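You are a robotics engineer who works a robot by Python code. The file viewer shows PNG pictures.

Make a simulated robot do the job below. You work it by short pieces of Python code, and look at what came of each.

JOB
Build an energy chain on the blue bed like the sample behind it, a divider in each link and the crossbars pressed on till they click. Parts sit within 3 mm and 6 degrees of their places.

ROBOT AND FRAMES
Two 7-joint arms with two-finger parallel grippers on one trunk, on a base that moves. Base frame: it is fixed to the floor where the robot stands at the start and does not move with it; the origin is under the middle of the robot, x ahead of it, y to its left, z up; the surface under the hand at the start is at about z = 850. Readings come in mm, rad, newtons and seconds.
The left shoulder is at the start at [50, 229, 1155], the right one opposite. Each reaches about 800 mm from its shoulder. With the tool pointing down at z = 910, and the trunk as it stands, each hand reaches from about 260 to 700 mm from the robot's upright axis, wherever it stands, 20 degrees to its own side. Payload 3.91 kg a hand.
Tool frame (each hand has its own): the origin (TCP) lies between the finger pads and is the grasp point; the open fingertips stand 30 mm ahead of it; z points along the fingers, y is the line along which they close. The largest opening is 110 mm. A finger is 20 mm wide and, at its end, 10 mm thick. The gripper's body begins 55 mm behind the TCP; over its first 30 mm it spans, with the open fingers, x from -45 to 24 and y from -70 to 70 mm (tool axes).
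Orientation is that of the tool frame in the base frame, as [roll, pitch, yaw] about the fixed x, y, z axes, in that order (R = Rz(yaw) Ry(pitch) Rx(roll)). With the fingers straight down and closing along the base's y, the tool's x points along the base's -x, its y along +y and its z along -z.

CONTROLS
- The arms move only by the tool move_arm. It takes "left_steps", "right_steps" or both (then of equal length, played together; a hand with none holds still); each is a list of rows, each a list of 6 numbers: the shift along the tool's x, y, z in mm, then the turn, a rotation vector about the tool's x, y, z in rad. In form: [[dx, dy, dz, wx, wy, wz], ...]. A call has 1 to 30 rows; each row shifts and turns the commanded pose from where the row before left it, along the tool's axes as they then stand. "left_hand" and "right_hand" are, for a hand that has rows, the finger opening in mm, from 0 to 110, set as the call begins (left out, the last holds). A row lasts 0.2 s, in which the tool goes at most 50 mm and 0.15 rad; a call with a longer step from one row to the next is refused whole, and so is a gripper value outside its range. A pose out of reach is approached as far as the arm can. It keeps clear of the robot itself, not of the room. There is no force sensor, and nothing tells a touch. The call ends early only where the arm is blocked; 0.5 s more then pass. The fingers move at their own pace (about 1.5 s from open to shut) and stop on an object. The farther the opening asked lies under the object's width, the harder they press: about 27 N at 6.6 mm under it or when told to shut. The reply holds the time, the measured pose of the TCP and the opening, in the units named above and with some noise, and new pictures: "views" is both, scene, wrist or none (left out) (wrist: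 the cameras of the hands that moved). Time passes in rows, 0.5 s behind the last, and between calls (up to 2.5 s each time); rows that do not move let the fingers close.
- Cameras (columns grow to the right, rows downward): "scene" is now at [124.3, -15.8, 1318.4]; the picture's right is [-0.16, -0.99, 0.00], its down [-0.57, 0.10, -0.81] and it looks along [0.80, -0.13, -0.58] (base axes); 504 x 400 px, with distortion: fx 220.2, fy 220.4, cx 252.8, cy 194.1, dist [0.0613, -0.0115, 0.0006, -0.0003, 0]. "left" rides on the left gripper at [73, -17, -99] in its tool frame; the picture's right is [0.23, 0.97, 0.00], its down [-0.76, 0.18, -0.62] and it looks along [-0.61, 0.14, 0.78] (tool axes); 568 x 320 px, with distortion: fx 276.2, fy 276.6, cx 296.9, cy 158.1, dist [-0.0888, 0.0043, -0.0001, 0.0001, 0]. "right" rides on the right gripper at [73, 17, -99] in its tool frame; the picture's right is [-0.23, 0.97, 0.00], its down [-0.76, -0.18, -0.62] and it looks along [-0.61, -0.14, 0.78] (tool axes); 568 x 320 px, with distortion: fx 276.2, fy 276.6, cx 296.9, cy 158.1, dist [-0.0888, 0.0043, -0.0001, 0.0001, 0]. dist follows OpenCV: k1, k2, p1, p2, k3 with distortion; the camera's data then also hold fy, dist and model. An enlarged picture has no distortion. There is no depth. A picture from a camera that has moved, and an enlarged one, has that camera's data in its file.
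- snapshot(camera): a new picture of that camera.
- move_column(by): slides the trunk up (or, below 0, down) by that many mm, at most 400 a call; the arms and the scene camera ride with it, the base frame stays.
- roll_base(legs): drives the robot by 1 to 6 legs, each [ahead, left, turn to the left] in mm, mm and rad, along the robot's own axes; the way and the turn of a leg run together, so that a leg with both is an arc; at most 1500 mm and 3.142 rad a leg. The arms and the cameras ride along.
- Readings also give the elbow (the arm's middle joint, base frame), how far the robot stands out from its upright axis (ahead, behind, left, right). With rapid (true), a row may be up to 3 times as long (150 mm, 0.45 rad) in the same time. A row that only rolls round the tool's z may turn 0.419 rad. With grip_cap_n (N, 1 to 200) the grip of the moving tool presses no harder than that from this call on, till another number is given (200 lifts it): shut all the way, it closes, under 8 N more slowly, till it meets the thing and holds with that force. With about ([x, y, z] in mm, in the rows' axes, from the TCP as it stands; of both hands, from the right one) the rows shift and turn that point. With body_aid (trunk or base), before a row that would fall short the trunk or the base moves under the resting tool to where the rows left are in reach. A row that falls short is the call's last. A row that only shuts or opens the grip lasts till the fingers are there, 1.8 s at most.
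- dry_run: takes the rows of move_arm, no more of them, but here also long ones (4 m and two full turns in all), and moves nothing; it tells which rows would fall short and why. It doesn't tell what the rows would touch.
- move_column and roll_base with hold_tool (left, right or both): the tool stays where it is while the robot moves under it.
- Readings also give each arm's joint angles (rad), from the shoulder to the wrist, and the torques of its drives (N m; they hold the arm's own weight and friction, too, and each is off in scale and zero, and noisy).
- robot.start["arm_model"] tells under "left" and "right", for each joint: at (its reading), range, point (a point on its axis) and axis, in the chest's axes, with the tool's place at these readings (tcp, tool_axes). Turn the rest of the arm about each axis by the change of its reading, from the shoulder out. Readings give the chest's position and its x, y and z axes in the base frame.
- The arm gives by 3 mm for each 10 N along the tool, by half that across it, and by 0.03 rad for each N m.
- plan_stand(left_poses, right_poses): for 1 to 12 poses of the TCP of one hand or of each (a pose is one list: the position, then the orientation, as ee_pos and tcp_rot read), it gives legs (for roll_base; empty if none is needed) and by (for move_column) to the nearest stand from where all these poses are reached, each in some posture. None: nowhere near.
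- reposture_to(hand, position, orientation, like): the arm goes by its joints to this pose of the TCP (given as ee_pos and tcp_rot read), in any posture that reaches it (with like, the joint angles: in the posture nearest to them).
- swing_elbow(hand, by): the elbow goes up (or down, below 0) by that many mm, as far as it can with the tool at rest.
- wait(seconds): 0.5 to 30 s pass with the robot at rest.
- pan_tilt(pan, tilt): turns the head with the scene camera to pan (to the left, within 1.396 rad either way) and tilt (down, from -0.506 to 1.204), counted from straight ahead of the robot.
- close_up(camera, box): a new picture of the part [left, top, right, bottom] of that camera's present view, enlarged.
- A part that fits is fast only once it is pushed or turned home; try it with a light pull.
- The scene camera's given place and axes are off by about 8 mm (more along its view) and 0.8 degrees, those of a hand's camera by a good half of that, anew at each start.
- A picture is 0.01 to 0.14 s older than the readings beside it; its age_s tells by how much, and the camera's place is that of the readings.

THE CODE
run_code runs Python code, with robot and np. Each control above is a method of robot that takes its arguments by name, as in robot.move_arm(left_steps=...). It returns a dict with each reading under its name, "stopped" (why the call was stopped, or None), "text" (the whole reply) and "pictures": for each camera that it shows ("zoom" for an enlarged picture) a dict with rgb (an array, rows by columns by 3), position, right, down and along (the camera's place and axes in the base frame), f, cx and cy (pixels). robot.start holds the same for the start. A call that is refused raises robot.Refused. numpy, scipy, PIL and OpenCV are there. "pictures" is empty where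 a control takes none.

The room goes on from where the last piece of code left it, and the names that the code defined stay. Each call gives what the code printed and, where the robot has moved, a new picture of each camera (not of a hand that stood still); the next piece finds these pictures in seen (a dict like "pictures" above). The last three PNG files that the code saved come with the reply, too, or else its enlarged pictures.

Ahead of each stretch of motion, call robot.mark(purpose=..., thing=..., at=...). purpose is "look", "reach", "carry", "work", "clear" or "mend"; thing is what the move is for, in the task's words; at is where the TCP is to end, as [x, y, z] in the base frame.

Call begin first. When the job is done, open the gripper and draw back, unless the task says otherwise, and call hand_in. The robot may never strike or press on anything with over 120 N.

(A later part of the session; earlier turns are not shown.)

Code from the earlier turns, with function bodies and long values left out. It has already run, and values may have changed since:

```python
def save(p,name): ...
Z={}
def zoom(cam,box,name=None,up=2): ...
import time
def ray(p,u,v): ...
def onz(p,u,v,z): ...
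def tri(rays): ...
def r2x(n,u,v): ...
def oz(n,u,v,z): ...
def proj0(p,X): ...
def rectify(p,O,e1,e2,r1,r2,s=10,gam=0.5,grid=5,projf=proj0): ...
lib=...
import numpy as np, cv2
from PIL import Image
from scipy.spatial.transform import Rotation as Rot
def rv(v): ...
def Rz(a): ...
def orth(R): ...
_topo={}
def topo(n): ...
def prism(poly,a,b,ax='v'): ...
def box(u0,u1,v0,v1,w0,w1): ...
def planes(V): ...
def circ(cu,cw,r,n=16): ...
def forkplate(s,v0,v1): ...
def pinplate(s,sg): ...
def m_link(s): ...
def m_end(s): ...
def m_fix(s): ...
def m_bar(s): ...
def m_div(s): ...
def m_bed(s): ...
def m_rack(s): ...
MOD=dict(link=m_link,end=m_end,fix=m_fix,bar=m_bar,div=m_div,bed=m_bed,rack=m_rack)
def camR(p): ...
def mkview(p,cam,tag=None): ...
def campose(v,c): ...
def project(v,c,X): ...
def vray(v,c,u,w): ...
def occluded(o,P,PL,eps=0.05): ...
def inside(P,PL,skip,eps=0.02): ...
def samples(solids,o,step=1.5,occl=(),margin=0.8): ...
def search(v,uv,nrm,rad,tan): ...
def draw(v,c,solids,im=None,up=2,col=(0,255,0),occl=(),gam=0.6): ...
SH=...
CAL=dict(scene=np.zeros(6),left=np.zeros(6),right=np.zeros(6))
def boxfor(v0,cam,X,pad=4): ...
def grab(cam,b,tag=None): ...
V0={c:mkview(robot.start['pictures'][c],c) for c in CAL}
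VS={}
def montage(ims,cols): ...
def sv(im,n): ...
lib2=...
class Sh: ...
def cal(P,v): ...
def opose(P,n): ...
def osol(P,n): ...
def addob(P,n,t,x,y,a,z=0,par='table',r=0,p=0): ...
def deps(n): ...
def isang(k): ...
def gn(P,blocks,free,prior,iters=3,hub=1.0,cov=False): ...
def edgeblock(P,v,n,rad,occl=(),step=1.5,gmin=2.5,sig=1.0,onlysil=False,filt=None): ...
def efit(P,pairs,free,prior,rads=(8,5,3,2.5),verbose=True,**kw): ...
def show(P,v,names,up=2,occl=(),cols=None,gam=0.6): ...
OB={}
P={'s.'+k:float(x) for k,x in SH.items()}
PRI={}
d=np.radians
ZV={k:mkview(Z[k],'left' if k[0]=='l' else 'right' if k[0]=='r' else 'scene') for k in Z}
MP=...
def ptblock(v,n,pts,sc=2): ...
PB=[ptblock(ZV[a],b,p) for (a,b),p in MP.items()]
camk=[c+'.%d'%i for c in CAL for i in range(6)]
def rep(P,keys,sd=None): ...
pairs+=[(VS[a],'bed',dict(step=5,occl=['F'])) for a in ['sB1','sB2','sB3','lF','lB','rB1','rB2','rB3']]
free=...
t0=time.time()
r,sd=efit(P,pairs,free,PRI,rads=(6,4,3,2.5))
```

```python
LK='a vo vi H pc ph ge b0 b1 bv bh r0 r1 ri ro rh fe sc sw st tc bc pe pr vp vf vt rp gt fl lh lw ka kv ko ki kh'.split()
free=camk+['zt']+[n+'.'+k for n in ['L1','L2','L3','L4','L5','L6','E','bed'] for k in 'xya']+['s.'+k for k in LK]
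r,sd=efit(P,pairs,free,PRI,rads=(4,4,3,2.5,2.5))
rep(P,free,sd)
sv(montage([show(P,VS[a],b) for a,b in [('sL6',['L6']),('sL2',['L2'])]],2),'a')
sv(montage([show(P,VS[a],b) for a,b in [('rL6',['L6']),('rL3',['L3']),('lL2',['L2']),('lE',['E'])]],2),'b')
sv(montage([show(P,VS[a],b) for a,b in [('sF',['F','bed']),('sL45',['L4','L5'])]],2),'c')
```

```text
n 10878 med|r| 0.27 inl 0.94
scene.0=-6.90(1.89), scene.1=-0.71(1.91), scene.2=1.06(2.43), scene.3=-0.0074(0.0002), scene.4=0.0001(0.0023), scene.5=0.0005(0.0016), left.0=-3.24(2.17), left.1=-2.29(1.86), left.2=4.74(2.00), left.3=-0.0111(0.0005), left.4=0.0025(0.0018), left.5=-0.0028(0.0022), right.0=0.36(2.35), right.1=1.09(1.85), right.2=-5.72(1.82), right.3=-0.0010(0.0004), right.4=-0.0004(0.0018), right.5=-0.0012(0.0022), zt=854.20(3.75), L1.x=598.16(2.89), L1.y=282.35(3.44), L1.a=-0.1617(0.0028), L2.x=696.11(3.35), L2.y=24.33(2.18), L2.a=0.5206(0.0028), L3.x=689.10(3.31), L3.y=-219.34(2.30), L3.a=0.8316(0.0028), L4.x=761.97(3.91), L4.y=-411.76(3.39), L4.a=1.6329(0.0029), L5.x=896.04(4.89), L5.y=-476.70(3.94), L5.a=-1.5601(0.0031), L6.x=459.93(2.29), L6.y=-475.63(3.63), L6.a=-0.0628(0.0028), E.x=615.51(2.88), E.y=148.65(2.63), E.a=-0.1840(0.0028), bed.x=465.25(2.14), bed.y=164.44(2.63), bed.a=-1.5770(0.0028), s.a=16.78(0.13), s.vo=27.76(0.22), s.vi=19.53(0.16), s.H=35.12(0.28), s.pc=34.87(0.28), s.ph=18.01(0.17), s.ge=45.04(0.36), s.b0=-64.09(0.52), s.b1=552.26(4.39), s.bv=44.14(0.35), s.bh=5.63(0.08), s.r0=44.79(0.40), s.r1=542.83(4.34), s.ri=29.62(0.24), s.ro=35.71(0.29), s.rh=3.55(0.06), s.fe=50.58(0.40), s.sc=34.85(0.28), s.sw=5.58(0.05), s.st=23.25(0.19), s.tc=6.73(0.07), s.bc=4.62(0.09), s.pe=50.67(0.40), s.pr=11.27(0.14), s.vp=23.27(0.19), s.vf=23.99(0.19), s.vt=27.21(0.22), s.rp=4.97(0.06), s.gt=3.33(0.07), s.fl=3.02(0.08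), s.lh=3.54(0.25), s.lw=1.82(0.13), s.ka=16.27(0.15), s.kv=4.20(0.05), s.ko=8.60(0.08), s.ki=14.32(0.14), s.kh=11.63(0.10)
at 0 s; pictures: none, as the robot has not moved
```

View /workdir/runs/start0/b.png

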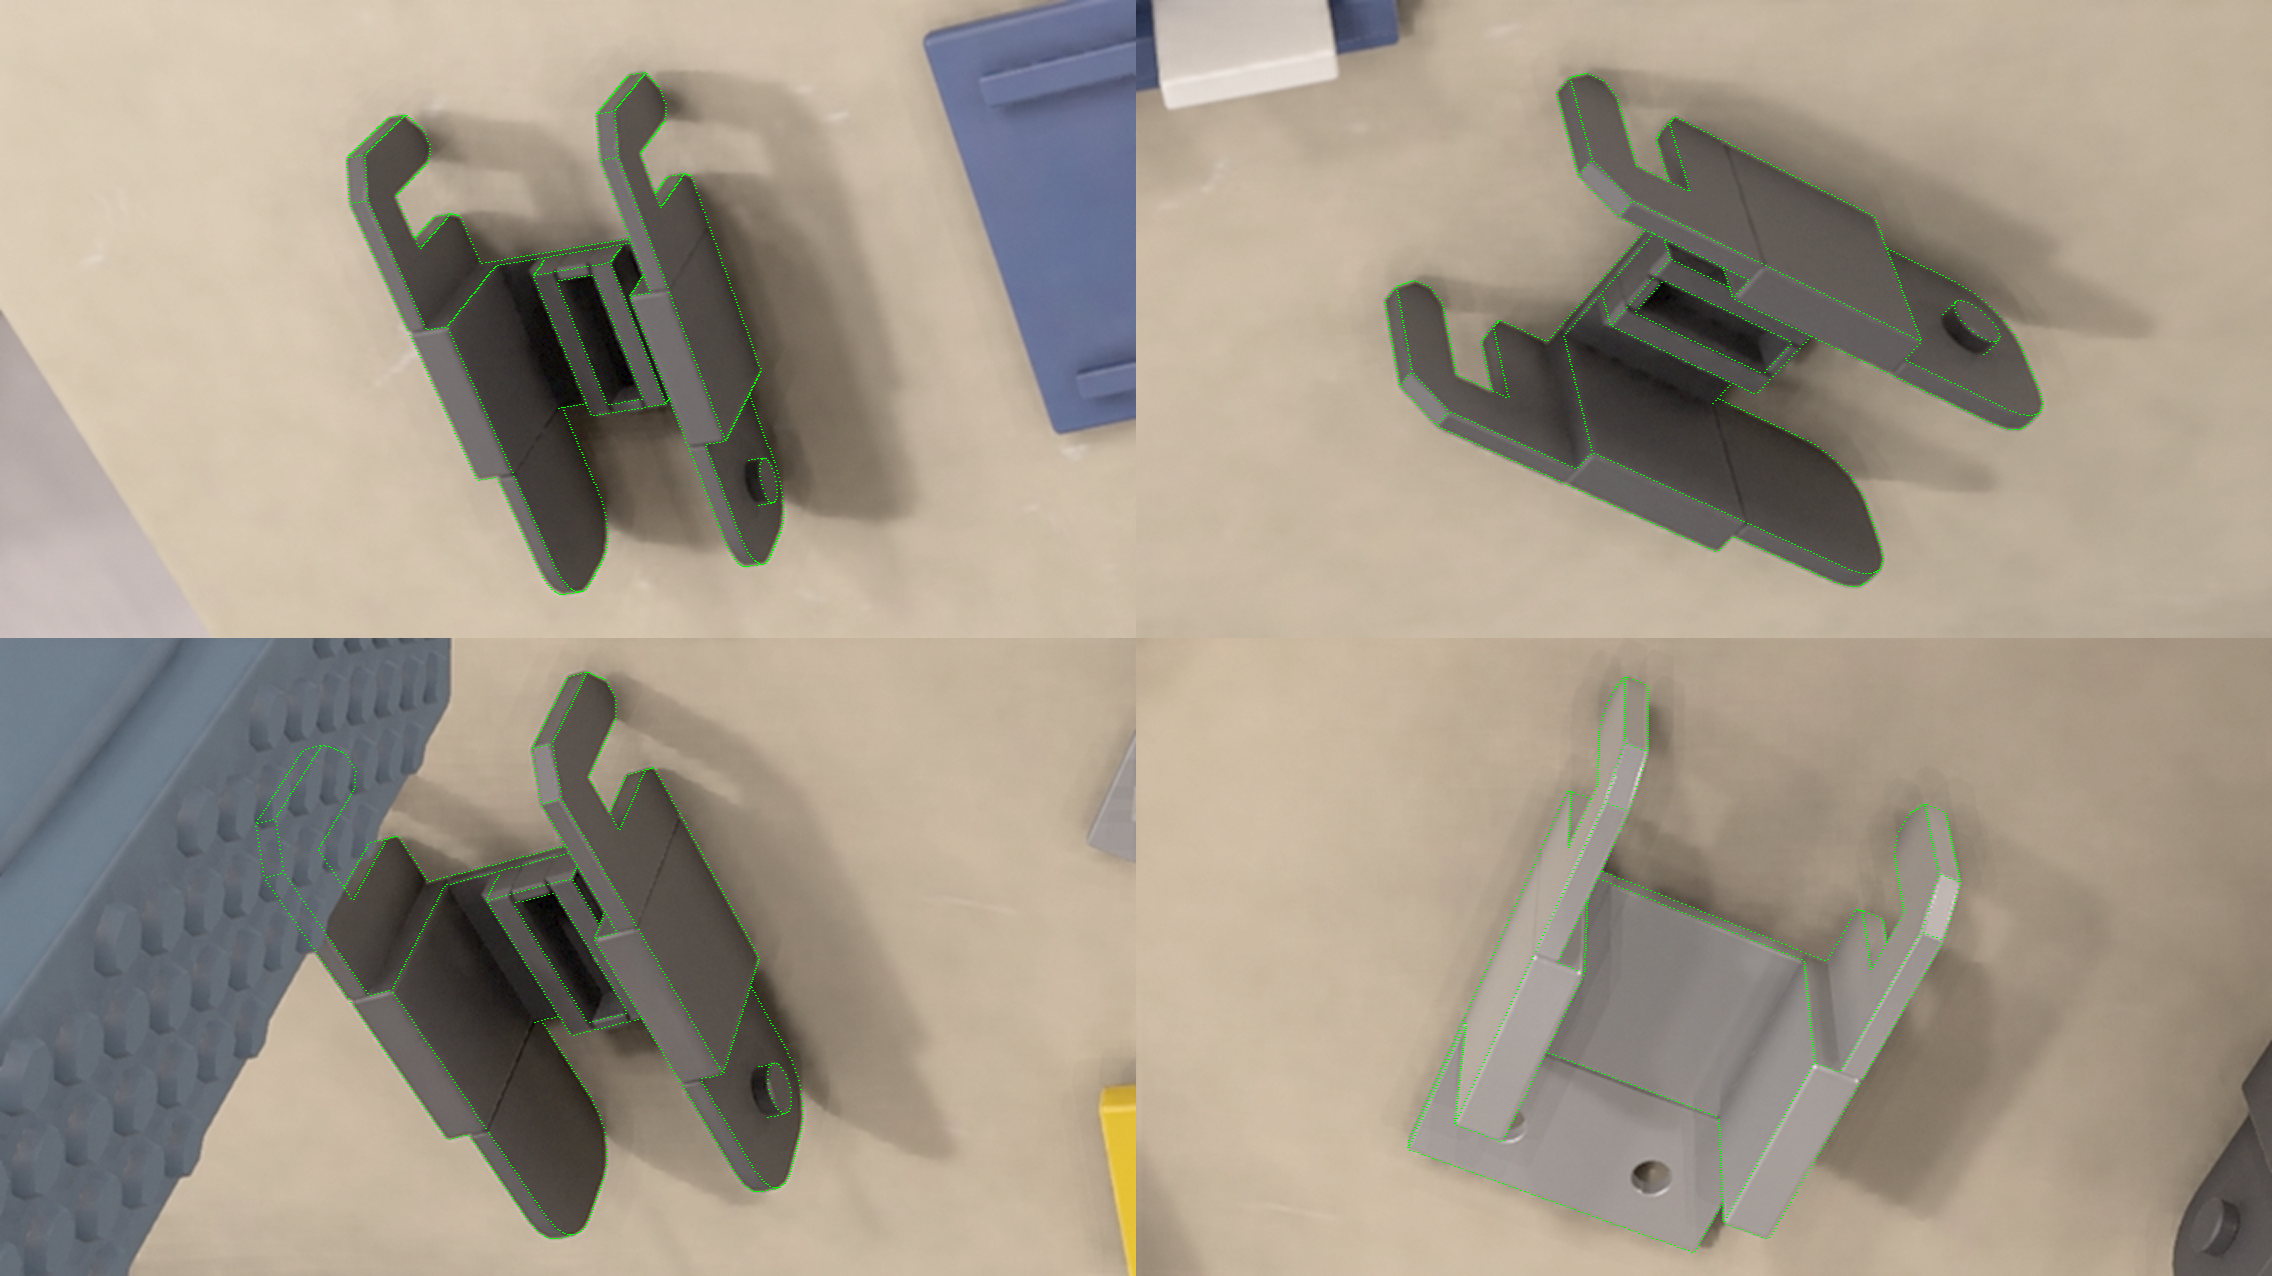

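View /workdir/runs/start0/c.png

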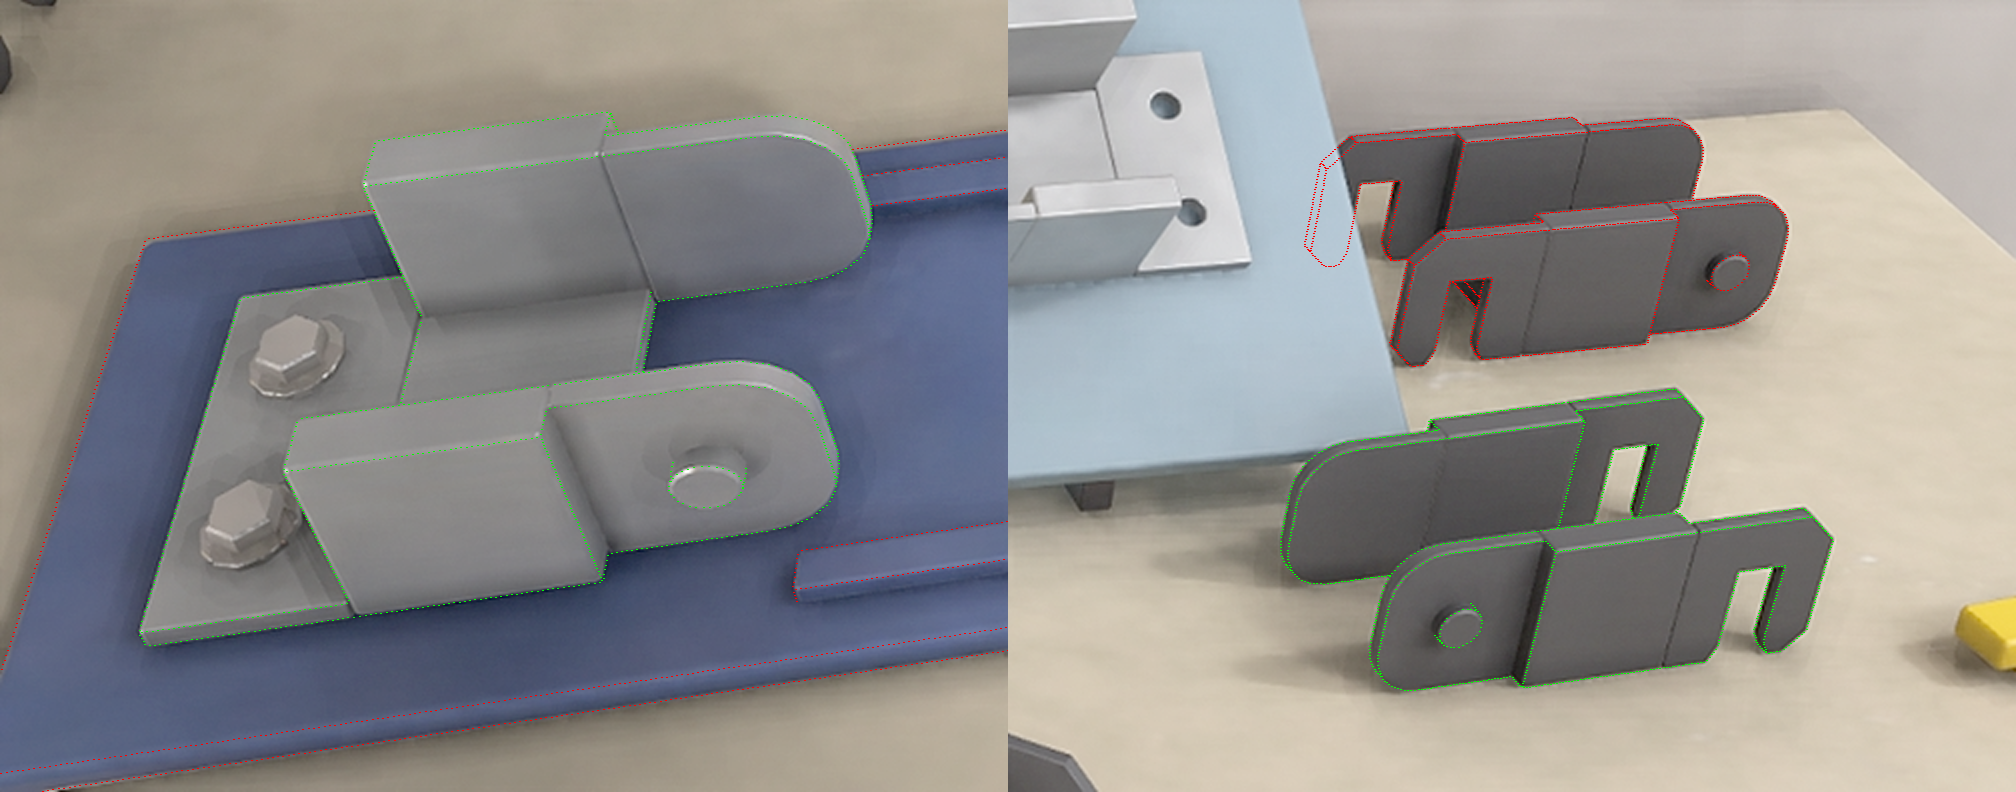

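```python
def vz(P,v,u,w,z):
    o,d=vray(v,cal(P,v),u,w);return o+d*(z-o[2])/d[2]
bars={'c1':('sc1',[(121,240),(337,85),(367,112),(152,274)]),'c2':('sc23',[(55,216),(208,170),(214,192),(62,238)]),'c3':('sc23',[(343,123),(381,113),(412,190),(373,200)]),
'c4':('sc45',[(61,311),(167,209),(200,224),(96,328)]),'c5':('sc45',[(390,73),(428,77),(394,176),(351,171)]),'c6':('sc6',[(190,177),(299,158),(317,171),(208,193)])}
for n,(vn,pts) in bars.items():
    X=np.array([vz(P,VS[vn],u,w,P['zt']+14) for u,w in pts]);c=X.mean(0);U,S_,Vt=np.linalg.svd(X-c)
    a=np.arctan2(Vt[0,1],Vt[0,0])-np.pi/2
    a=(a+np.pi/2)%np.pi-np.pi/2
    print(n,c,S_,np.degrees(a));addob(P,n,'bar',c[0],c[1],a)
print(tri([vray(VS['sc1'],cal(P,VS['sc1']),244,178),vray(VS['lc1'],cal(P,VS['lc1']),268,171)]))
print(tri([vray(VS['sR1'],cal(P,VS['sR1']),120,146),vray(VS['rR1'],cal(P,VS['rR1']),462,182)]))
print(tri([vray(VS['sR1'],cal(P,VS['sR1']),196,141),vray(VS['rR1'],cal(P,VS['rR1']),351,201)]))
print(tri([vray(VS['sR1'],cal(P,VS['sR1']),98,256),vray(VS['rR1'],cal(P,VS['rR1']),482,47)]))
print(tri([vray(VS['sR1'],cal(P,VS['sR1']),61,184),vray(VS['rR1'],cal(P,VS['rR1']),501,173)]))
print(tri([vray(VS['sR1'],cal(P,VS['sR1']),92,220),vray(VS['rR1'],cal(P,VS['rR1']),490,94)]))
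print(vz(P,VS['sR2'],434,213,P['zt']+3),vz(P,VS['sR2'],408,117,P['zt']+33),vz(P,VS['sR2'],338,123,P['zt']+33))
```

```text
c1 [472.38 285.   868.2 ] [54.77 15.55  0.  ] 47.09531711529445
c2 [714.63 226.61 868.2 ] [54.28 14.85  0.  ] 20.319373770243576
c3 [729.77 140.31 868.2 ] [54.4  14.63  0.  ] -71.79220569983623
c4 [573.22  26.46 868.2 ] [54.49 14.28  0.  ] 49.40415548904203
c5 [629.75 -67.81 868.2 ] [54.66 14.92  0.  ] 68.00130046001016
c6 [ 724.67 -521.22  868.2 ] [56.01 11.77  0.  ] 7.088759677263238
(array([474.25, 287.88, 864.63]), [np.float64(0.12213379377032123), np.float64(0.12213379377041514)])
(array([ 600.2 , -274.96,  891.19]), [np.float64(1.1755844274247453), np.float64(1.1755844274246998)])
(array([ 599.41, -303.08,  890.78]), [np.float64(0.7138588419505247), np.float64(0.7138588419505213)])
(array([ 582.72, -264.56,  856.91]), [np.float64(0.002550594844200531), np.float64(0.0025505948441347133)])
(array([ 621.69, -265.21,  857.6 ]), [np.float64(0.0734256105740823), np.float64(0.07342561057406734)])
(array([ 591.65, -264.57,  865.95]), [np.float64(0.3014318158536349), np.float64(0.30143181585346085)])
[ 580.79 -532.74  857.2 ] [ 602.33 -525.63  887.2 ] [ 603.34 -497.5   887.2 ]
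at 0 s; pictures: none, as the robot has not moved
```

```python
P.update({'s.bw':7.8,'s.bl':27.7,'s.bz':7,'s.bt':6,'s.cw':7,'s.c0':14.5,'s.c1':19,'s.q0':134,'s.q1':134,'s.qv':19.5,'s.qb':3,'s.qi':4,'s.qo':10,'s.qh':12,'s.dw':13.8,'s.dt':3,'s.dh':32})
addob(P,'rack','rack',601.3,-398.7,d(-90.3) if callable(d) else 0)
for i in range(6): addob(P,'d%d'%(i+1),'div',-110+44*i,0,0,z=3,par='rack')
BARS=['c%d'%i for i in range(1,7)];DIVS=['d%d'%i for i in range(1,7)]
pb=[(VS[a],b) for a,b in [('sc1','c1'),('sc23','c2'),('sc23','c3'),('sc45','c4'),('sc45','c5'),('sc6','c6'),('lc1','c1'),('lc23','c2'),('lc23','c3'),('lc4','c4'),('rc6','c6'),('rc4','c4')]]
fb=[n+'.'+k for n in BARS for k in 'xya']+['s.'+k for k in 'bw bl bz bt cw c0 c1'.split()]
r,sd=efit(P,pb,fb,PRI,rads=(8,6,4,3),onlysil=True,step=1,gmin=5);rep(P,fb,sd)
pr=[(VS[a],'rack',dict(step=3,occl=DIVS)) for a in ['sR1','sR2','rR1','rR2']]+[(VS[a],n,dict(occl=['rack'])) for a in ['sR1','sR2','rR1','rR2'] for n in DIVS]
fr=['rack.x','rack.y','rack.a']+[n+'.'+k for n in DIVS for k in 'xy']+['s.'+k for k in 'q0 q1 qv qb qi qo qh dw dt dh'.split()]
r,sd=efit(P,pr,fr,PRI,rads=(8,6,4,3));rep(P,fr,sd)
sv(montage([show(P,VS[a],b) for a,b in [('sc1',['c1']),('sc6',['c6']),('lc1',['c1']),('rc6',['c6'])]],2)[::1,::1],'a')
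sv(montage([show(P,VS[a],['rack']+DIVS) for a in ['sR1','sR2','rR1','rR2']],2),'b')
```

```text
n 1872 med|r| 0.30 inl 0.95
c1.x=474.70(0.03), c1.y=287.31(0.03), c1.a=0.7998(0.0013), c2.x=717.86(0.05), c2.y=228.61(0.04), c2.a=0.3934(0.0021), c3.x=732.78(0.07), c3.y=141.77(0.03), c3.a=-1.2566(0.0014), c4.x=575.64(0.03), c4.y=27.27(0.02), c4.a=0.8681(0.0011), c5.x=632.11(0.10), c5.y=-67.57(0.05), c5.a=1.1865(0.0023), c6.x=726.47(0.05), c6.y=-523.08(0.06), c6.a=0.1217(0.0022), s.bw=7.84(0.02), s.bl=27.77(0.02), s.bz=5.54(0.04), s.bt=6.06(0.05), s.cw=7.26(0.05), s.c0=14.00(0.05), s.c1=19.01(0.05)
n 2176 med|r| 0.20 inl 0.97
rack.x=601.90(0.04), rack.y=-399.36(0.10), rack.a=-1.5764(0.0002), d1.x=-109.78(0.11), d1.y=-0.43(0.08), d2.x=-65.77(0.11), d2.y=-0.38(0.08), d3.x=-21.99(0.11), d3.y=-0.40(0.08), d4.x=21.87(0.12), d4.y=-0.44(0.08), d5.x=65.71(0.12), d5.y=-0.41(0.09), d6.x=109.52(0.14), d6.y=-0.43(0.09), s.q0=134.60(0.12), s.q1=134.44(0.12), s.qv=19.81(0.03), s.qb=2.72(0.05), s.qi=3.64(0.03), s.qo=11.87(0.03), s.qh=10.80(0.05), s.dw=13.75(0.02), s.dt=2.79(0.02), s.dh=31.17(0.07)
at 0 s; pictures: none, as the robot has not moved
```

View /workdir/runs/start0/a.png

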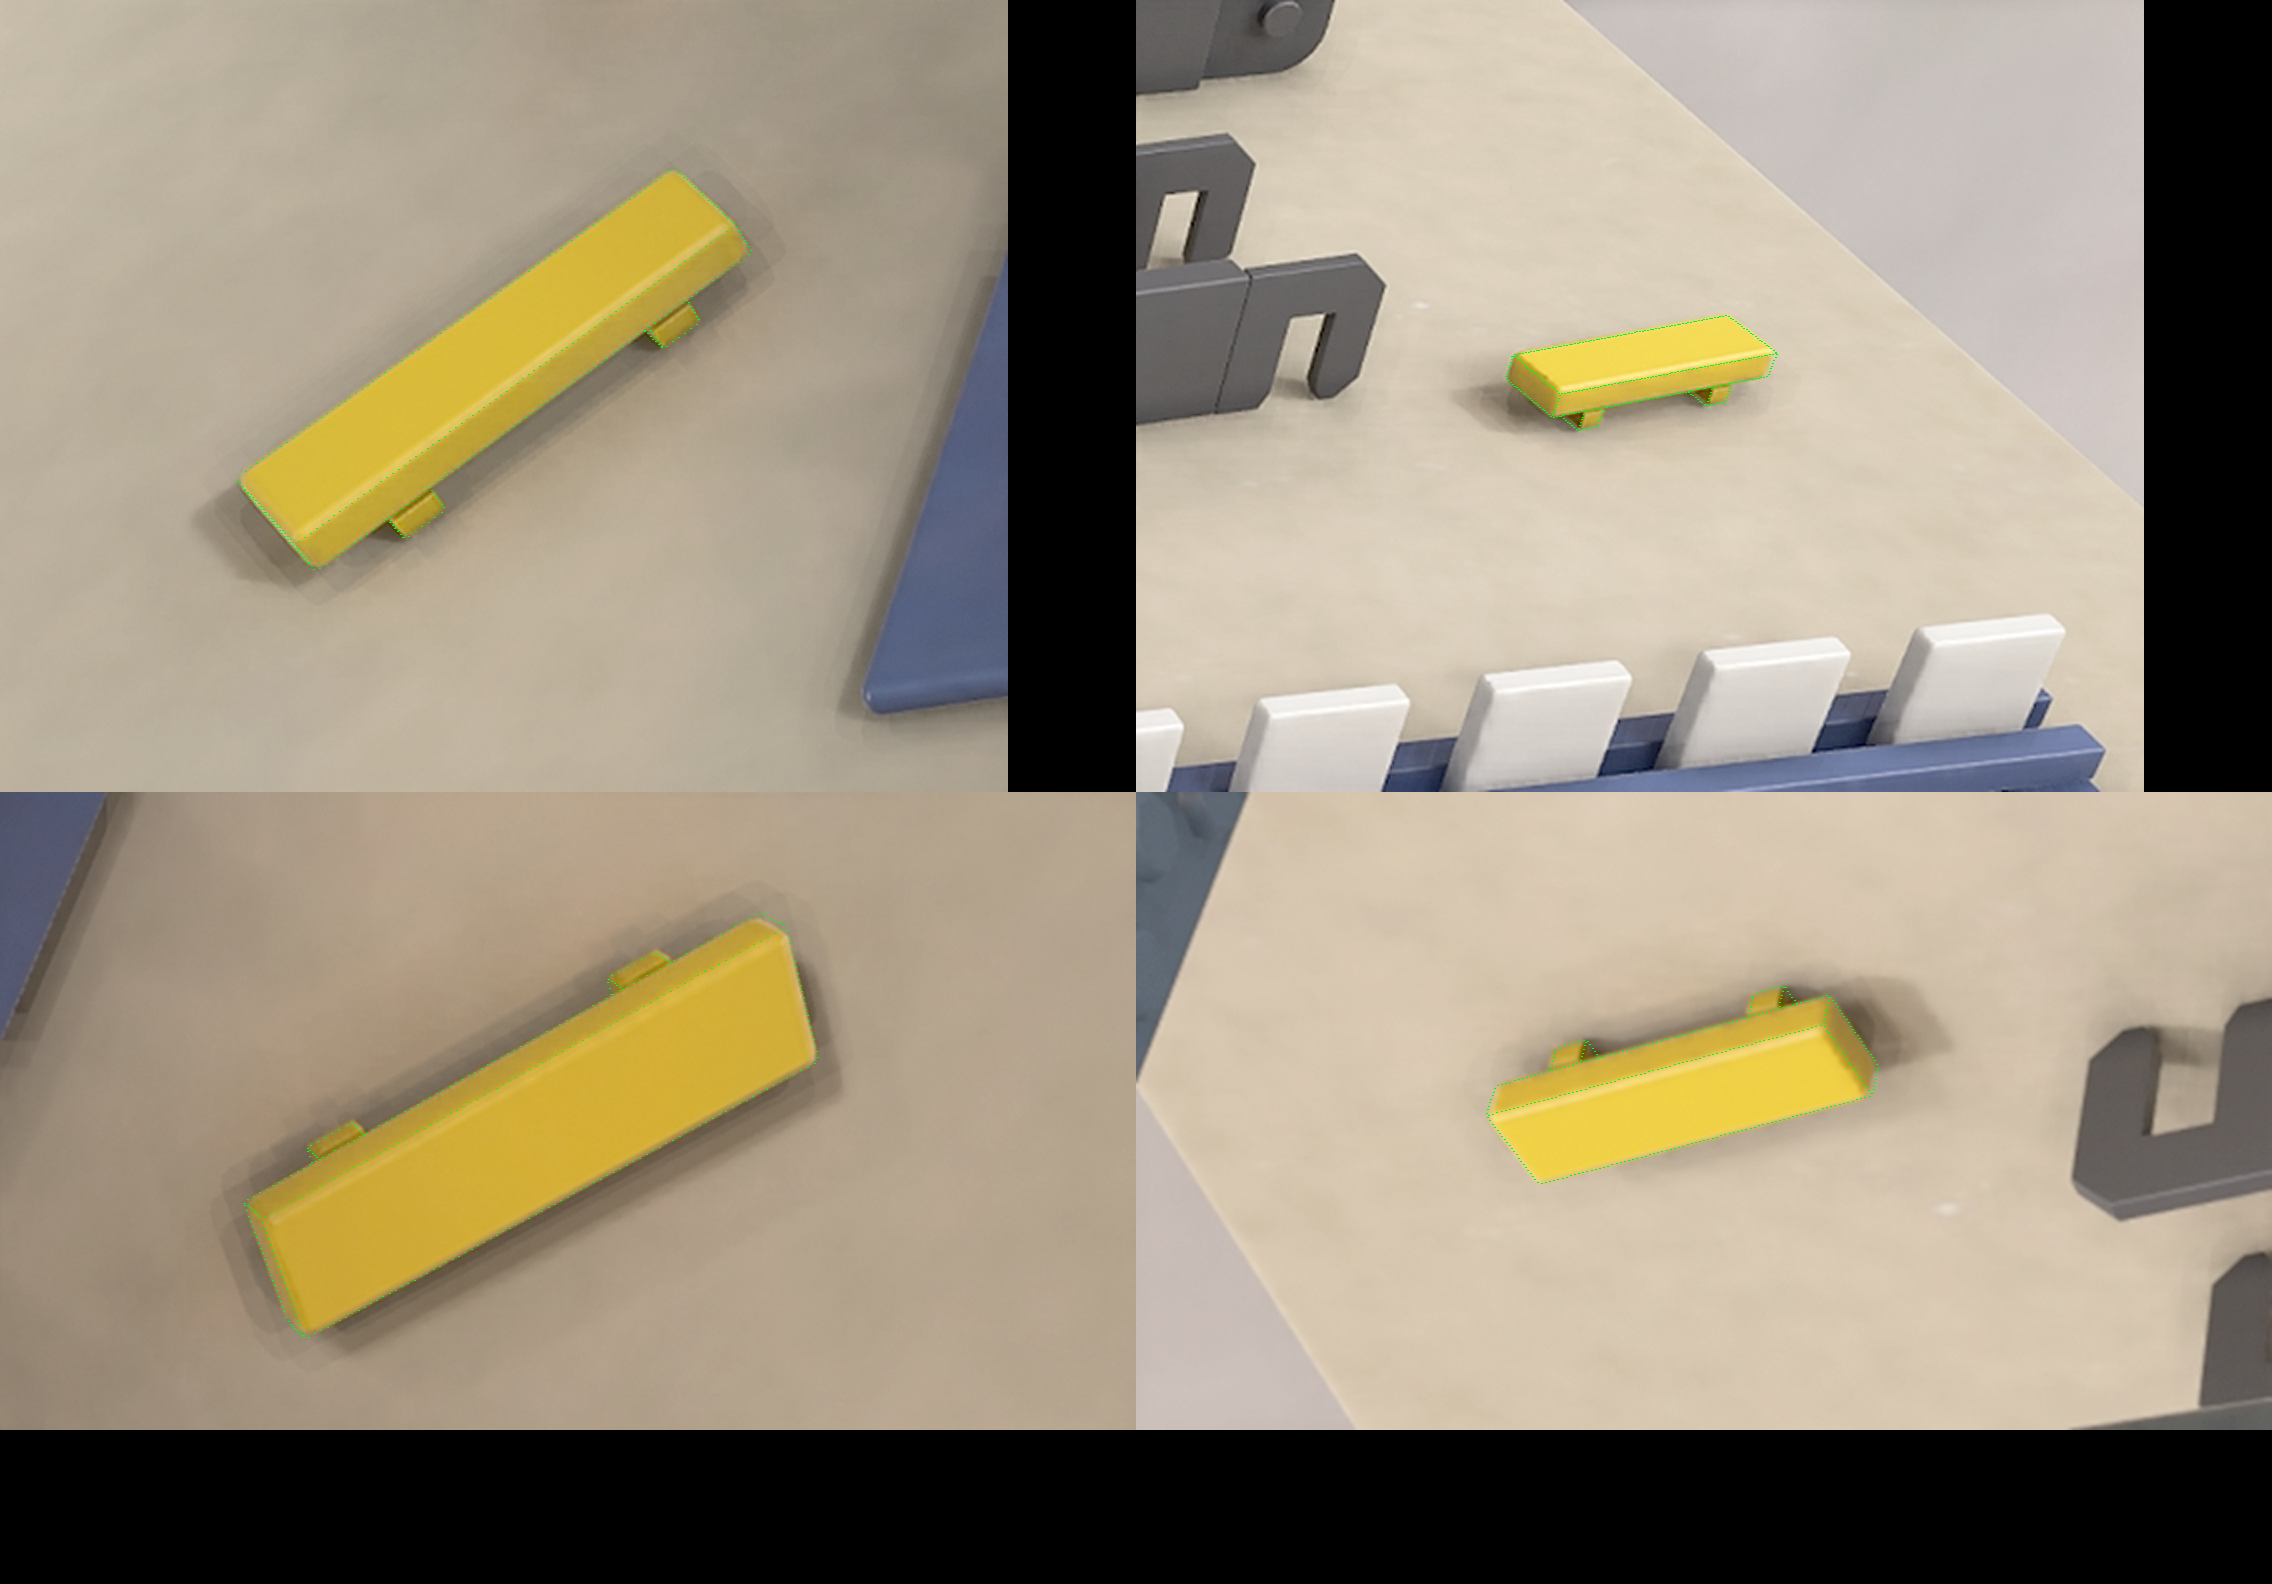

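View /workdir/runs/start0/b.png

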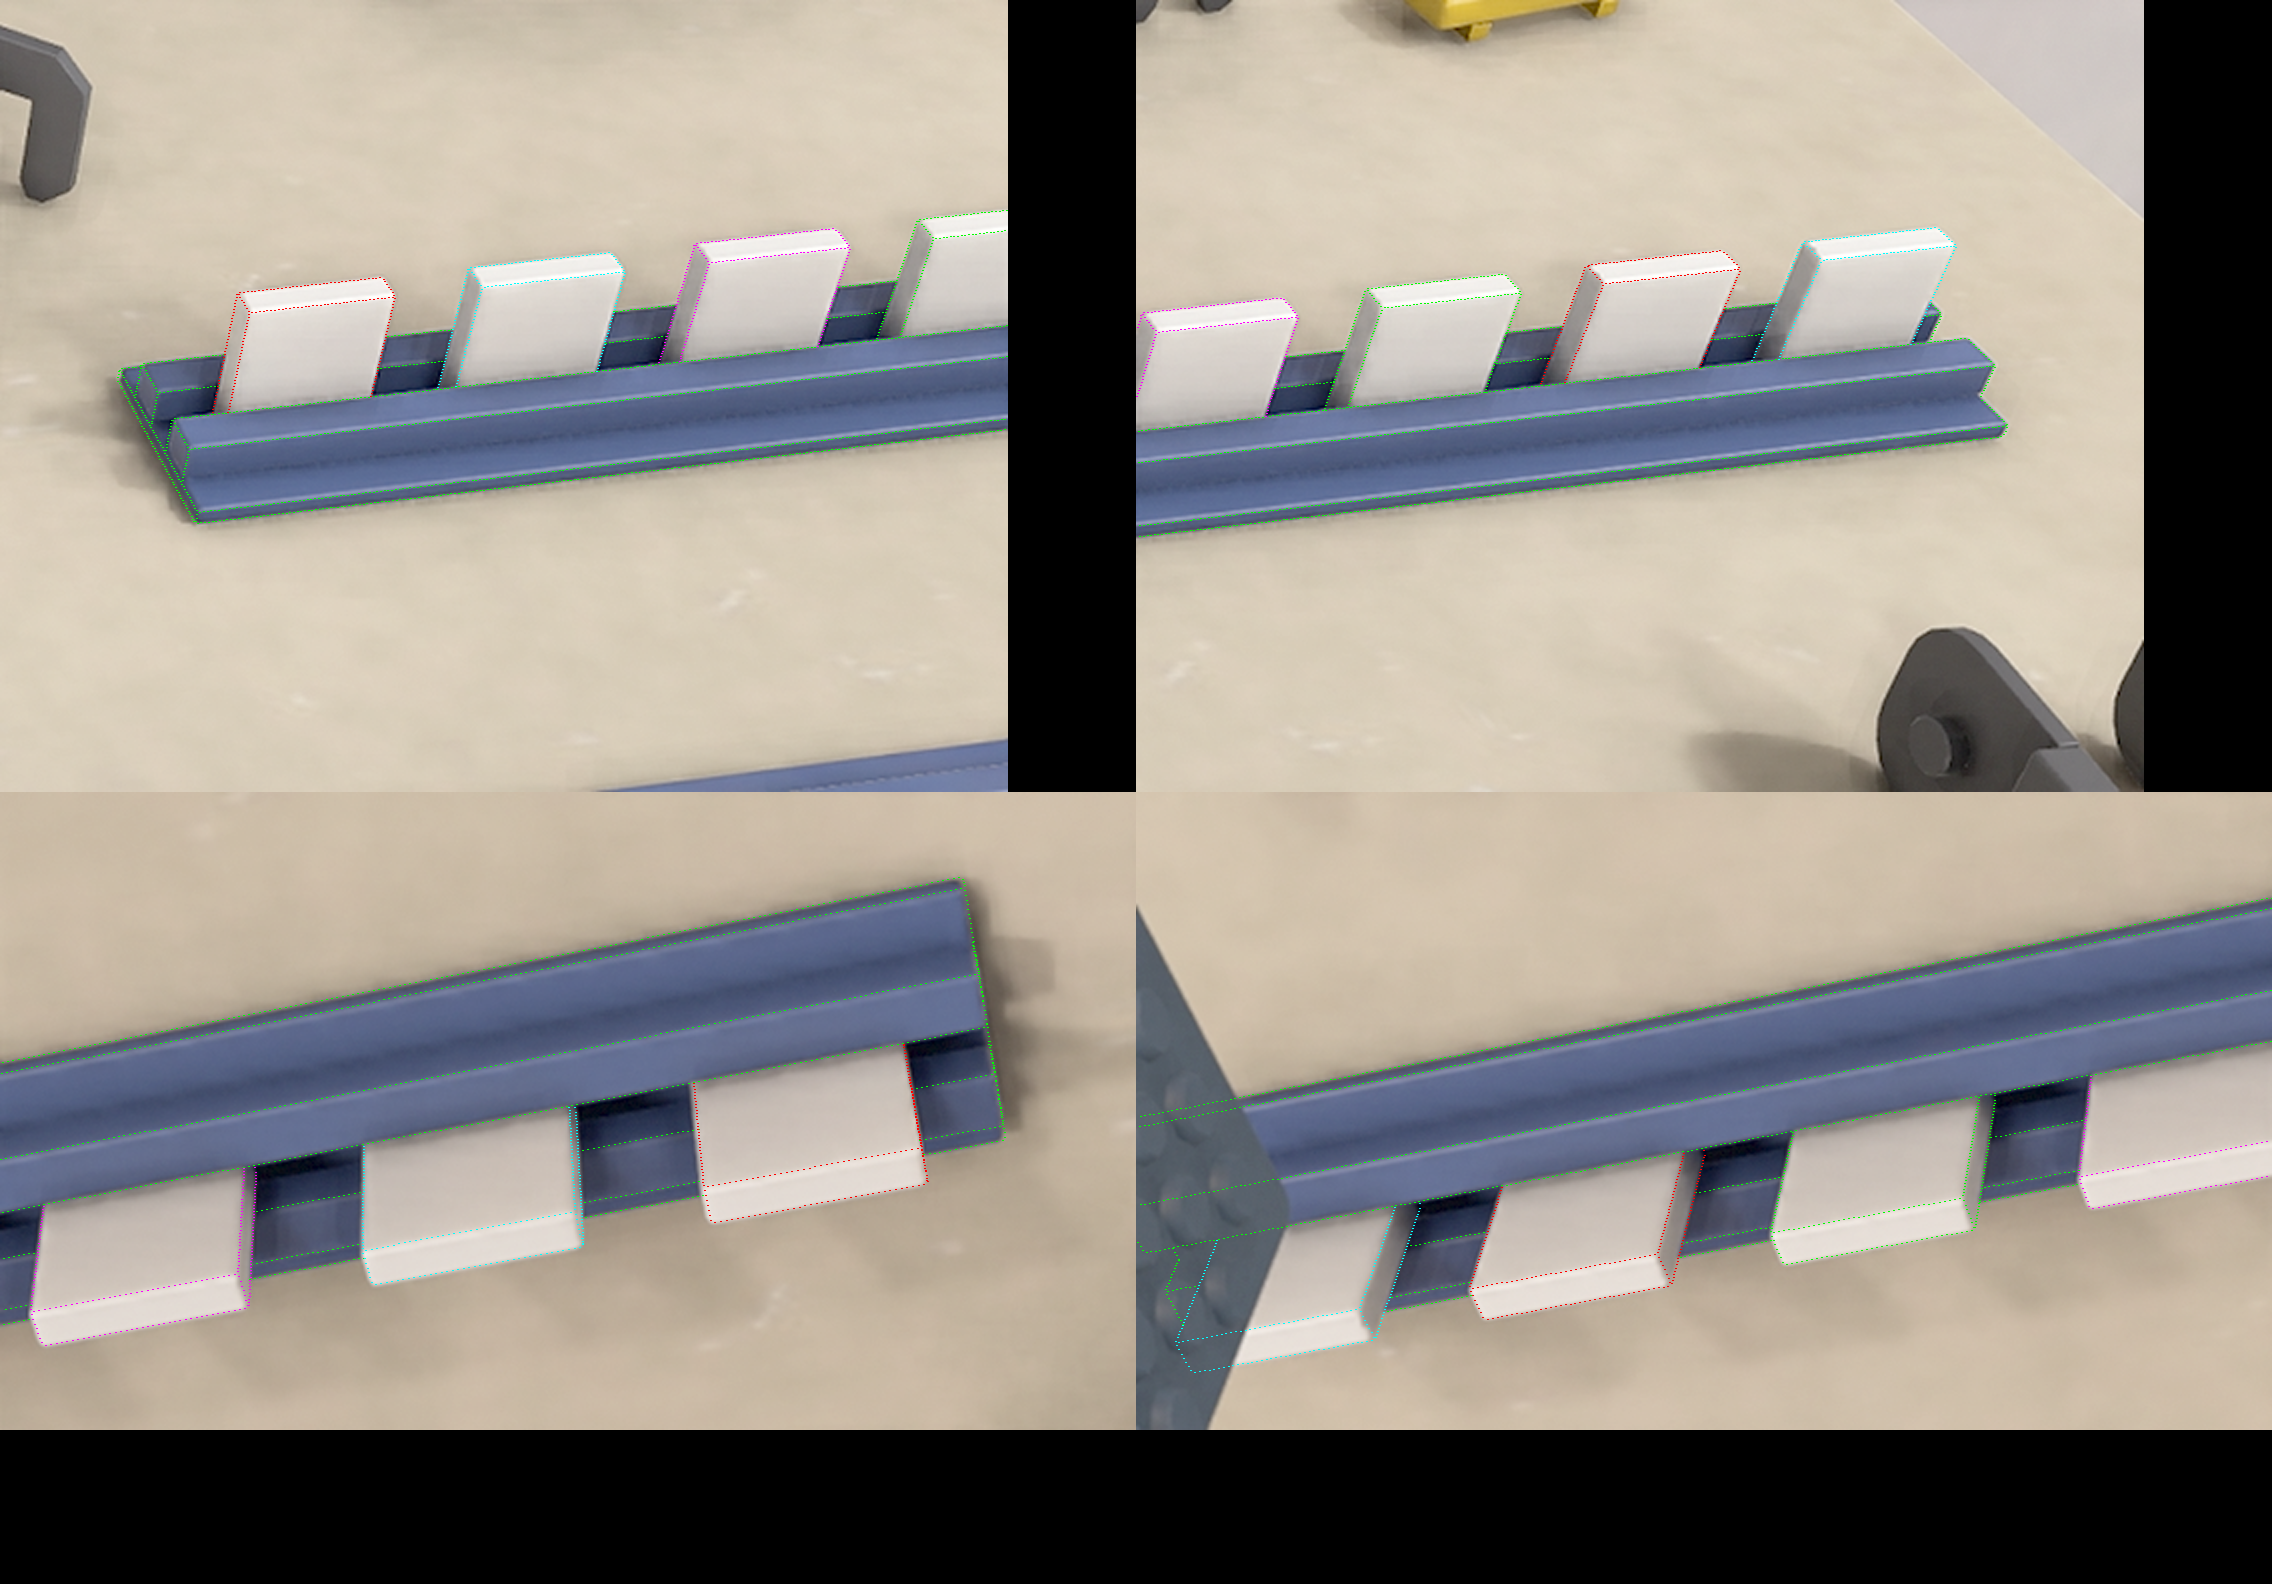

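```python
addob(P,'smp','fix',900,160,d(-90),z=60,par='table',r=0.5)
for i in range(1,7):
    addob(P,'S%d'%i,'link',69.7*i,0,0,par='smp');addob(P,'Sb%d'%i,'bar',0,0,0,z=P['s.H']-P['s.bz'],par='S%d'%i);addob(P,'Sd%d'%i,'div',0,0,0,z=3,par='S%d'%i)
addob(P,'SE','end',69.7*7,0,0,par='smp')
B=[ptblock(ZV['s1'],'S1',{'a,-vo,0':(374,594),'a,-vo,H':(351,524),'a,vo,H':(338,292),'-a,vo,H':(179,301)}),ptblock(ZV['s3'],'SE',{'-a,vo,H':(615,253),'a,vo,H':(755,244),'a,-vo,H':(803,454),'-a,-vo,H':(661,467),'ge,-vo,gt':(873,515),'ge,vo,gt':(824,305)})]
fs=['smp.'+k for k in 'xyzarp'];r,sd=gn(P,B,fs,{},12,hub=100);rep(P,fs);print(r)
ps=[];
for vn,ids in (('s1',[2,3]),('s2',[3,4,5]),('s3',[5,6])):
    for i in ids:
        oc=['S%d'%i,'Sb%d'%i,'Sd%d'%i,'S%d'%(i-1),'S%d'%(i+1) if i<6 else 'SE']
        ps+=[(ZV[vn],n,dict(occl=oc)) for n in oc[:3]]
ps+=[(ZV['s3'],'SE',dict(occl=['S6']))]
f2=fs+['S%d.x'%i for i in range(3,7)]+['SE.x']
r,sd=efit(P,ps,f2,{},rads=(5,3,2.5));rep(P,f2)
f3=[n%i+'.'+k for i in range(2,7) for n in('Sb%d',) for k in 'xy']+['Sd%d.%s'%(i,k) for i in range(2,7) for k in 'xz']
r,sd=efit(P,ps,f3,{},rads=(5,3,2.5));rep(P,f3)
R_,t_=opose(P,'smp')
def onplane(v,u,w,R,t,h=0):
    o,dd=vray(v,cal(P,v),u,w);n=R[:,2];return o+dd*((t+h*n-o)@n)/(dd@n)
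for nm,(vn,u,w) in dict(FR=('s3',906,190),NR=('a2',295,316)).items(): print(nm,onplane(ZV[vn],u/2,w/2,R_,t_))
print('NL',onplane(V0['scene'],151,191,R_,t_),'FL',onplane(V0['scene'],151,157,R_,t_))
sv(show(P,ZV['s2'],['S3','Sb3','Sd3','S4','Sb4','Sd4','S5','Sb5','Sd5']),'a')
```

```text
smp.x=868.31, smp.y=162.18, smp.z=61.97, smp.a=-1.5763, smp.r=0.5960, smp.p=0.0000
[ 0.8   0.75  0.11 -0.09  0.56 -1.19 -0.76  0.01 -2.16 -0.73 -1.36 -1.23  1.21  1.74 -0.03  0.91  1.71 -0.36 -0.1   0.17]
n 4590 med|r| 0.41 inl 0.83
smp.x=864.95, smp.y=162.16, smp.z=64.15, smp.a=-1.5707, smp.r=0.6072, smp.p=0.0041, S3.x=208.76, S4.x=278.47, S5.x=348.34, S6.x=418.23, SE.x=487.94
n 4562 med|r| 0.35 inl 0.89
Sb2.x=-0.11, Sb2.y=0.64, Sb3.x=0.02, Sb3.y=0.57, Sb4.x=0.07, Sb4.y=0.51, Sb5.x=0.20, Sb5.y=0.57, Sb6.x=0.32, Sb6.y=0.65, Sd2.x=0.20, Sd2.z=1.86, Sd3.x=-0.04, Sd3.z=1.65, Sd4.x=0.04, Sd4.z=1.53, Sd5.x=0.03, Sd5.z=1.68, Sd6.x=-0.03, Sd6.z=1.84
FR [ 913.74 -400.16  949.58]
NR [ 802.49 -398.13  872.29]
NL [804.84 233.27 876.92] FL [913.57 234.26 952.47]
at 0 s; pictures: a.png
```

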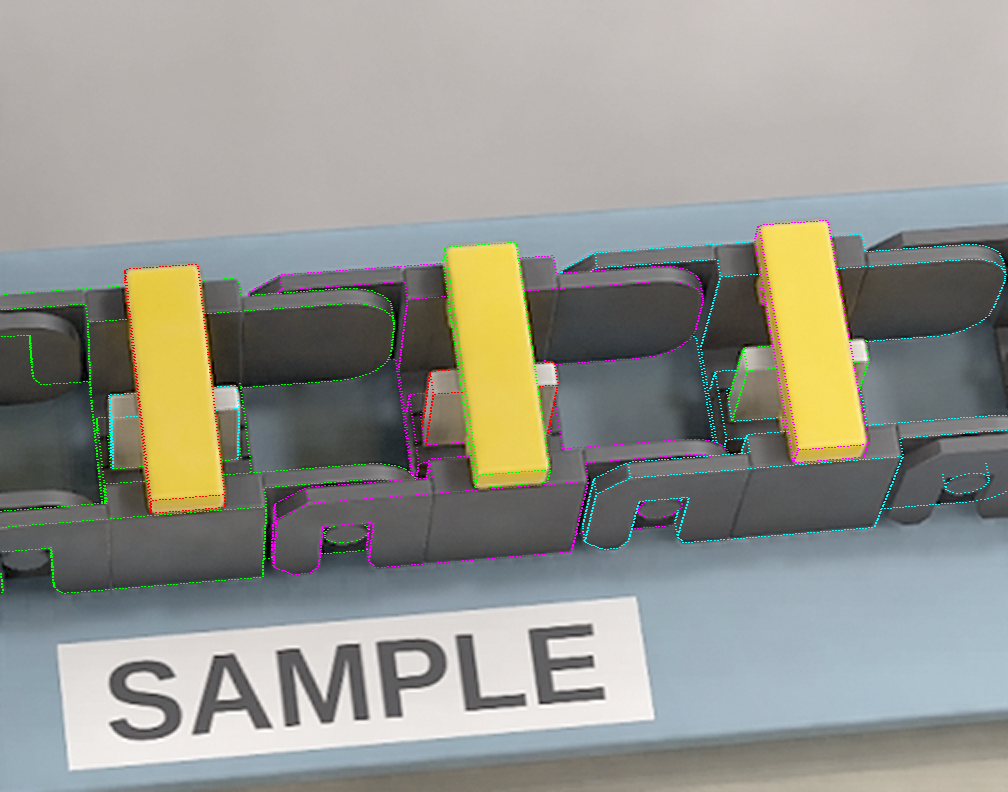

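```python
z1=grab('scene',[300,260,504,400]);z2=grab('scene',[0,300,220,400]);z3=grab('scene',[50,40,200,200])
sv(montage([(255*(z['rgb']/255.)**0.6).astype(np.uint8) for z in(z1,z2,z3)],3),'a')
S=V0['scene']
for n,(u,w,z) in dict(footNR=(361,378,0),footNR2=(355,370,0),tabNR=(486,272,854),tabNL=(0,350,854),legtopR=(447,283,820),legtopR2=(415,286,820),legtopL=(22,355,820),legtopL2=(72,345,820),floorobj=(380,368,0),floorobj2=(395,399,0),fo3=(380,368,100)).items(): print(n,vz(P,S,u,w,z))
def tp(x,y,z,yaw): return [float(x),float(y),float(z),float(np.pi),0.,float(d(yaw))]
print(robot.plan_stand(right_poses=[tp(896,-477,896,90)])['text'])
print(robot.plan_stand(right_poses=[tp(896,-477,896,90),tp(465,95,900,90)])['text'])
print(robot.plan_stand(right_poses=[tp(762,-412,896,-87),tp(726,-523,890,90),tp(465,95,900,90),tp(465,-45,900,90),tp(465,-184,900,90)],left_poses=[tp(733,142,890,0),tp(465,-323,900,-90),tp(465,25,900,-90)])['text'])
```

```text
footNR [ 405.21 -565.49    0.  ]
footNR2 [ 436.19 -554.34    0.  ]
tabNR [ 365.1  -600.69  854.  ]
tabNL [372.95 400.42 854.  ]
legtopR [ 369.05 -524.43  820.  ]
legtopR2 [ 372.37 -444.14  820.  ]
legtopL [374.   385.31 820.  ]
legtopL2 [373.98 303.88 820.  ]
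floorobj [ 426.44 -676.03    0.  ]
floorobj2 [ 319.46 -670.61    0.  ]
fo3 [ 403.7  -625.45  100.  ]
legs: [[150.0, -300.0, 0.0], [0.0, 0.0, 1.047]]
by: 0.0
legs: [[150.0, -300.0, 0.0], [0.0, 0.0, 1.047]]
by: 0.0
legs: None
by: None
at 0 s; pictures: scene, a.png
```

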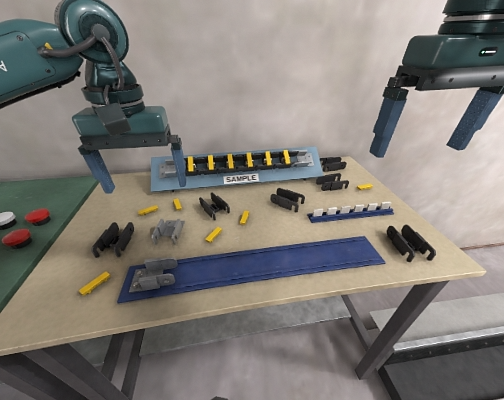

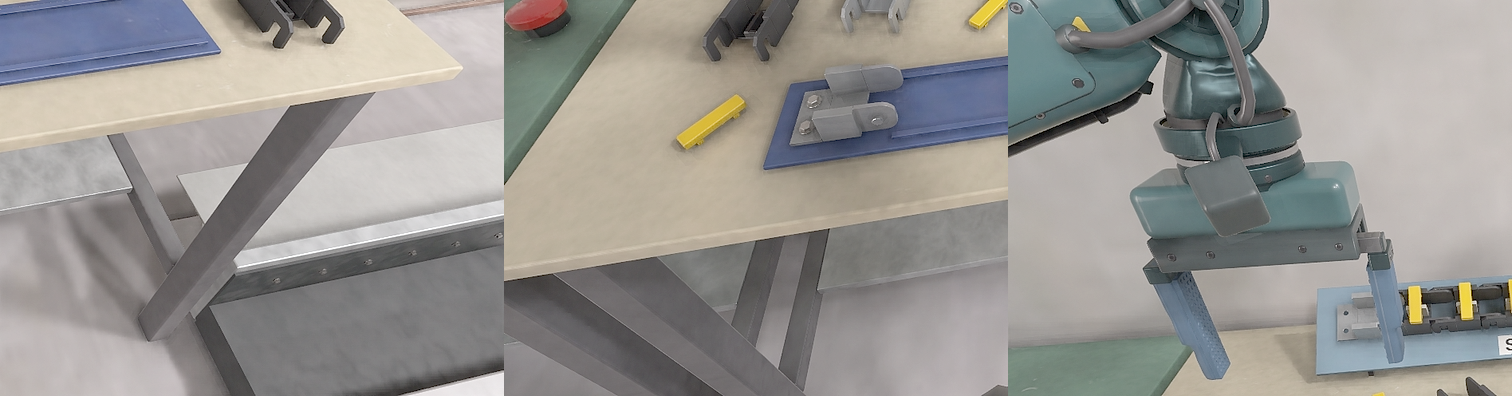

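```python
def Rdown(yaw): return Rz(yaw)@np.diag([1.,-1,-1])
def Rof(rpy): return Rot.from_euler('xyz',rpy).as_matrix()
LAST=robot.start
def meas(h): return np.array(LAST[h+'_ee_pos'],float),Rof(LAST[h+'_tcp_rot'])
def yawof(R): return np.arctan2(R[1,0],R[0,0])
def relrow(p0,R0,p1,R1): return list(map(float,np.r_[R0.T@(p1-p0),Rot.from_matrix(R0.T@R1).as_rotvec()]))
def dry(h,wps,base=(0,0,0),yaw0=None):
    p,R=meas(h);y=yawof(R) if yaw0 is None else d(yaw0);rows=[]
    for x_,y_,z_,yw in wps:
        q=Rz(-d(base[2]))@(np.array([x_,y_,z_],float)-[base[0],base[1],0]);y1=d(yw-base[2])
        n=int(np.ceil(abs(y1-y)/2.5)) or 1
        for k in range(1,n+1):
            pk=p+(q-p)/(n-k+1);yk=y+(y1-y)/(n-k+1);Rk=Rdown(yk);rows.append(relrow(p,R,pk,Rk));p,R,y=pk,Rk,yk
    return robot.dry_run(**{h+'_steps':rows})
r=dry('right',[(762,-412,960,90),(762,-412,896,90),(465,95,960,90),(465,95,900,90),(465,-45,900,90),(465,-184,900,90)],(160,-90,0),180);print(r['text']);print(r.keys())
r=dry('left',[(598,282,960,351),(598,282,896,351),(465,95,900,270),(465,25,900,270),(696,24,896,390),(615,149,896,350),(465,-323,900,270)],(160,-90,0),180);print(r['text'])
AM=robot.start['arm_model']
def fk(h,q,full=False):
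    m=AM[h];R=np.eye(3);t=np.zeros(3);pts=[]
    for i in range(7):
        a=np.array(m['axis'][i]);a=a/np.linalg.norm(a);p=np.array(m['point'][i]);Ri=rv(a*(q[i]-m['at'][i]))
        pts.append((R@p+t,R@a));t=t+R@(p-Ri@p);R=R@Ri
    out=(R@np.array(m['tcp'])+t,R@orth(np.array(m['tool_axes']).T))
    return out+(pts,) if full else out
for h in('left','right'): print(fk(h,LAST[h+'_joint angles'])[0]+LAST['chest position'],fk(h,LAST[h+'_joint angles'])[1].round(3).tolist(),meas(h)[1].round(3).tolist())
```

```text
right hand would fall short: row 1, 2, 3, 4, 5, 6 (row 1: joint 1, 2 at its end (1 is at the shoulder); short by 27.0 mm and 0.122 rad; another posture of the arm reaches the last pose; with body_aid the robot looks for a place from which the rows are in reach)
dict_keys(['stopped', 'text', 'right hand would fall short', 'pictures'])
left hand would fall short: row 8 (row 8: joint 2 at its end (1 is at the shoulder); short by 20.0 mm and 0.052 rad; no clear posture reaches the last pose from here; it does with the base -71.0 mm ahead and -71.0 to the left; it does with the tool turned by [-0.192, -0.192, 0.0] rad about the base axes; with body_aid the robot looks for a place from which the rows are in reach)
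[ 486.21  119.9  1120.03] [[-1.0, -0.001, -0.001], [-0.001, 1.0, 0.001], [0.001, 0.001, -1.0]] [[-1.0, -0.002, 0.001], [-0.002, 1.0, -0.001], [-0.001, -0.001, -1.0]]
[ 383.76 -289.69 1204.89] [[-1.0, 0.001, -0.0], [0.001, 1.0, -0.001], [0.0, -0.001, -1.0]] [[-1.0, 0.002, -0.0], [0.002, 1.0, -0.001], [-0.0, -0.001, -1.0]]
at 0 s; pictures: scene
```

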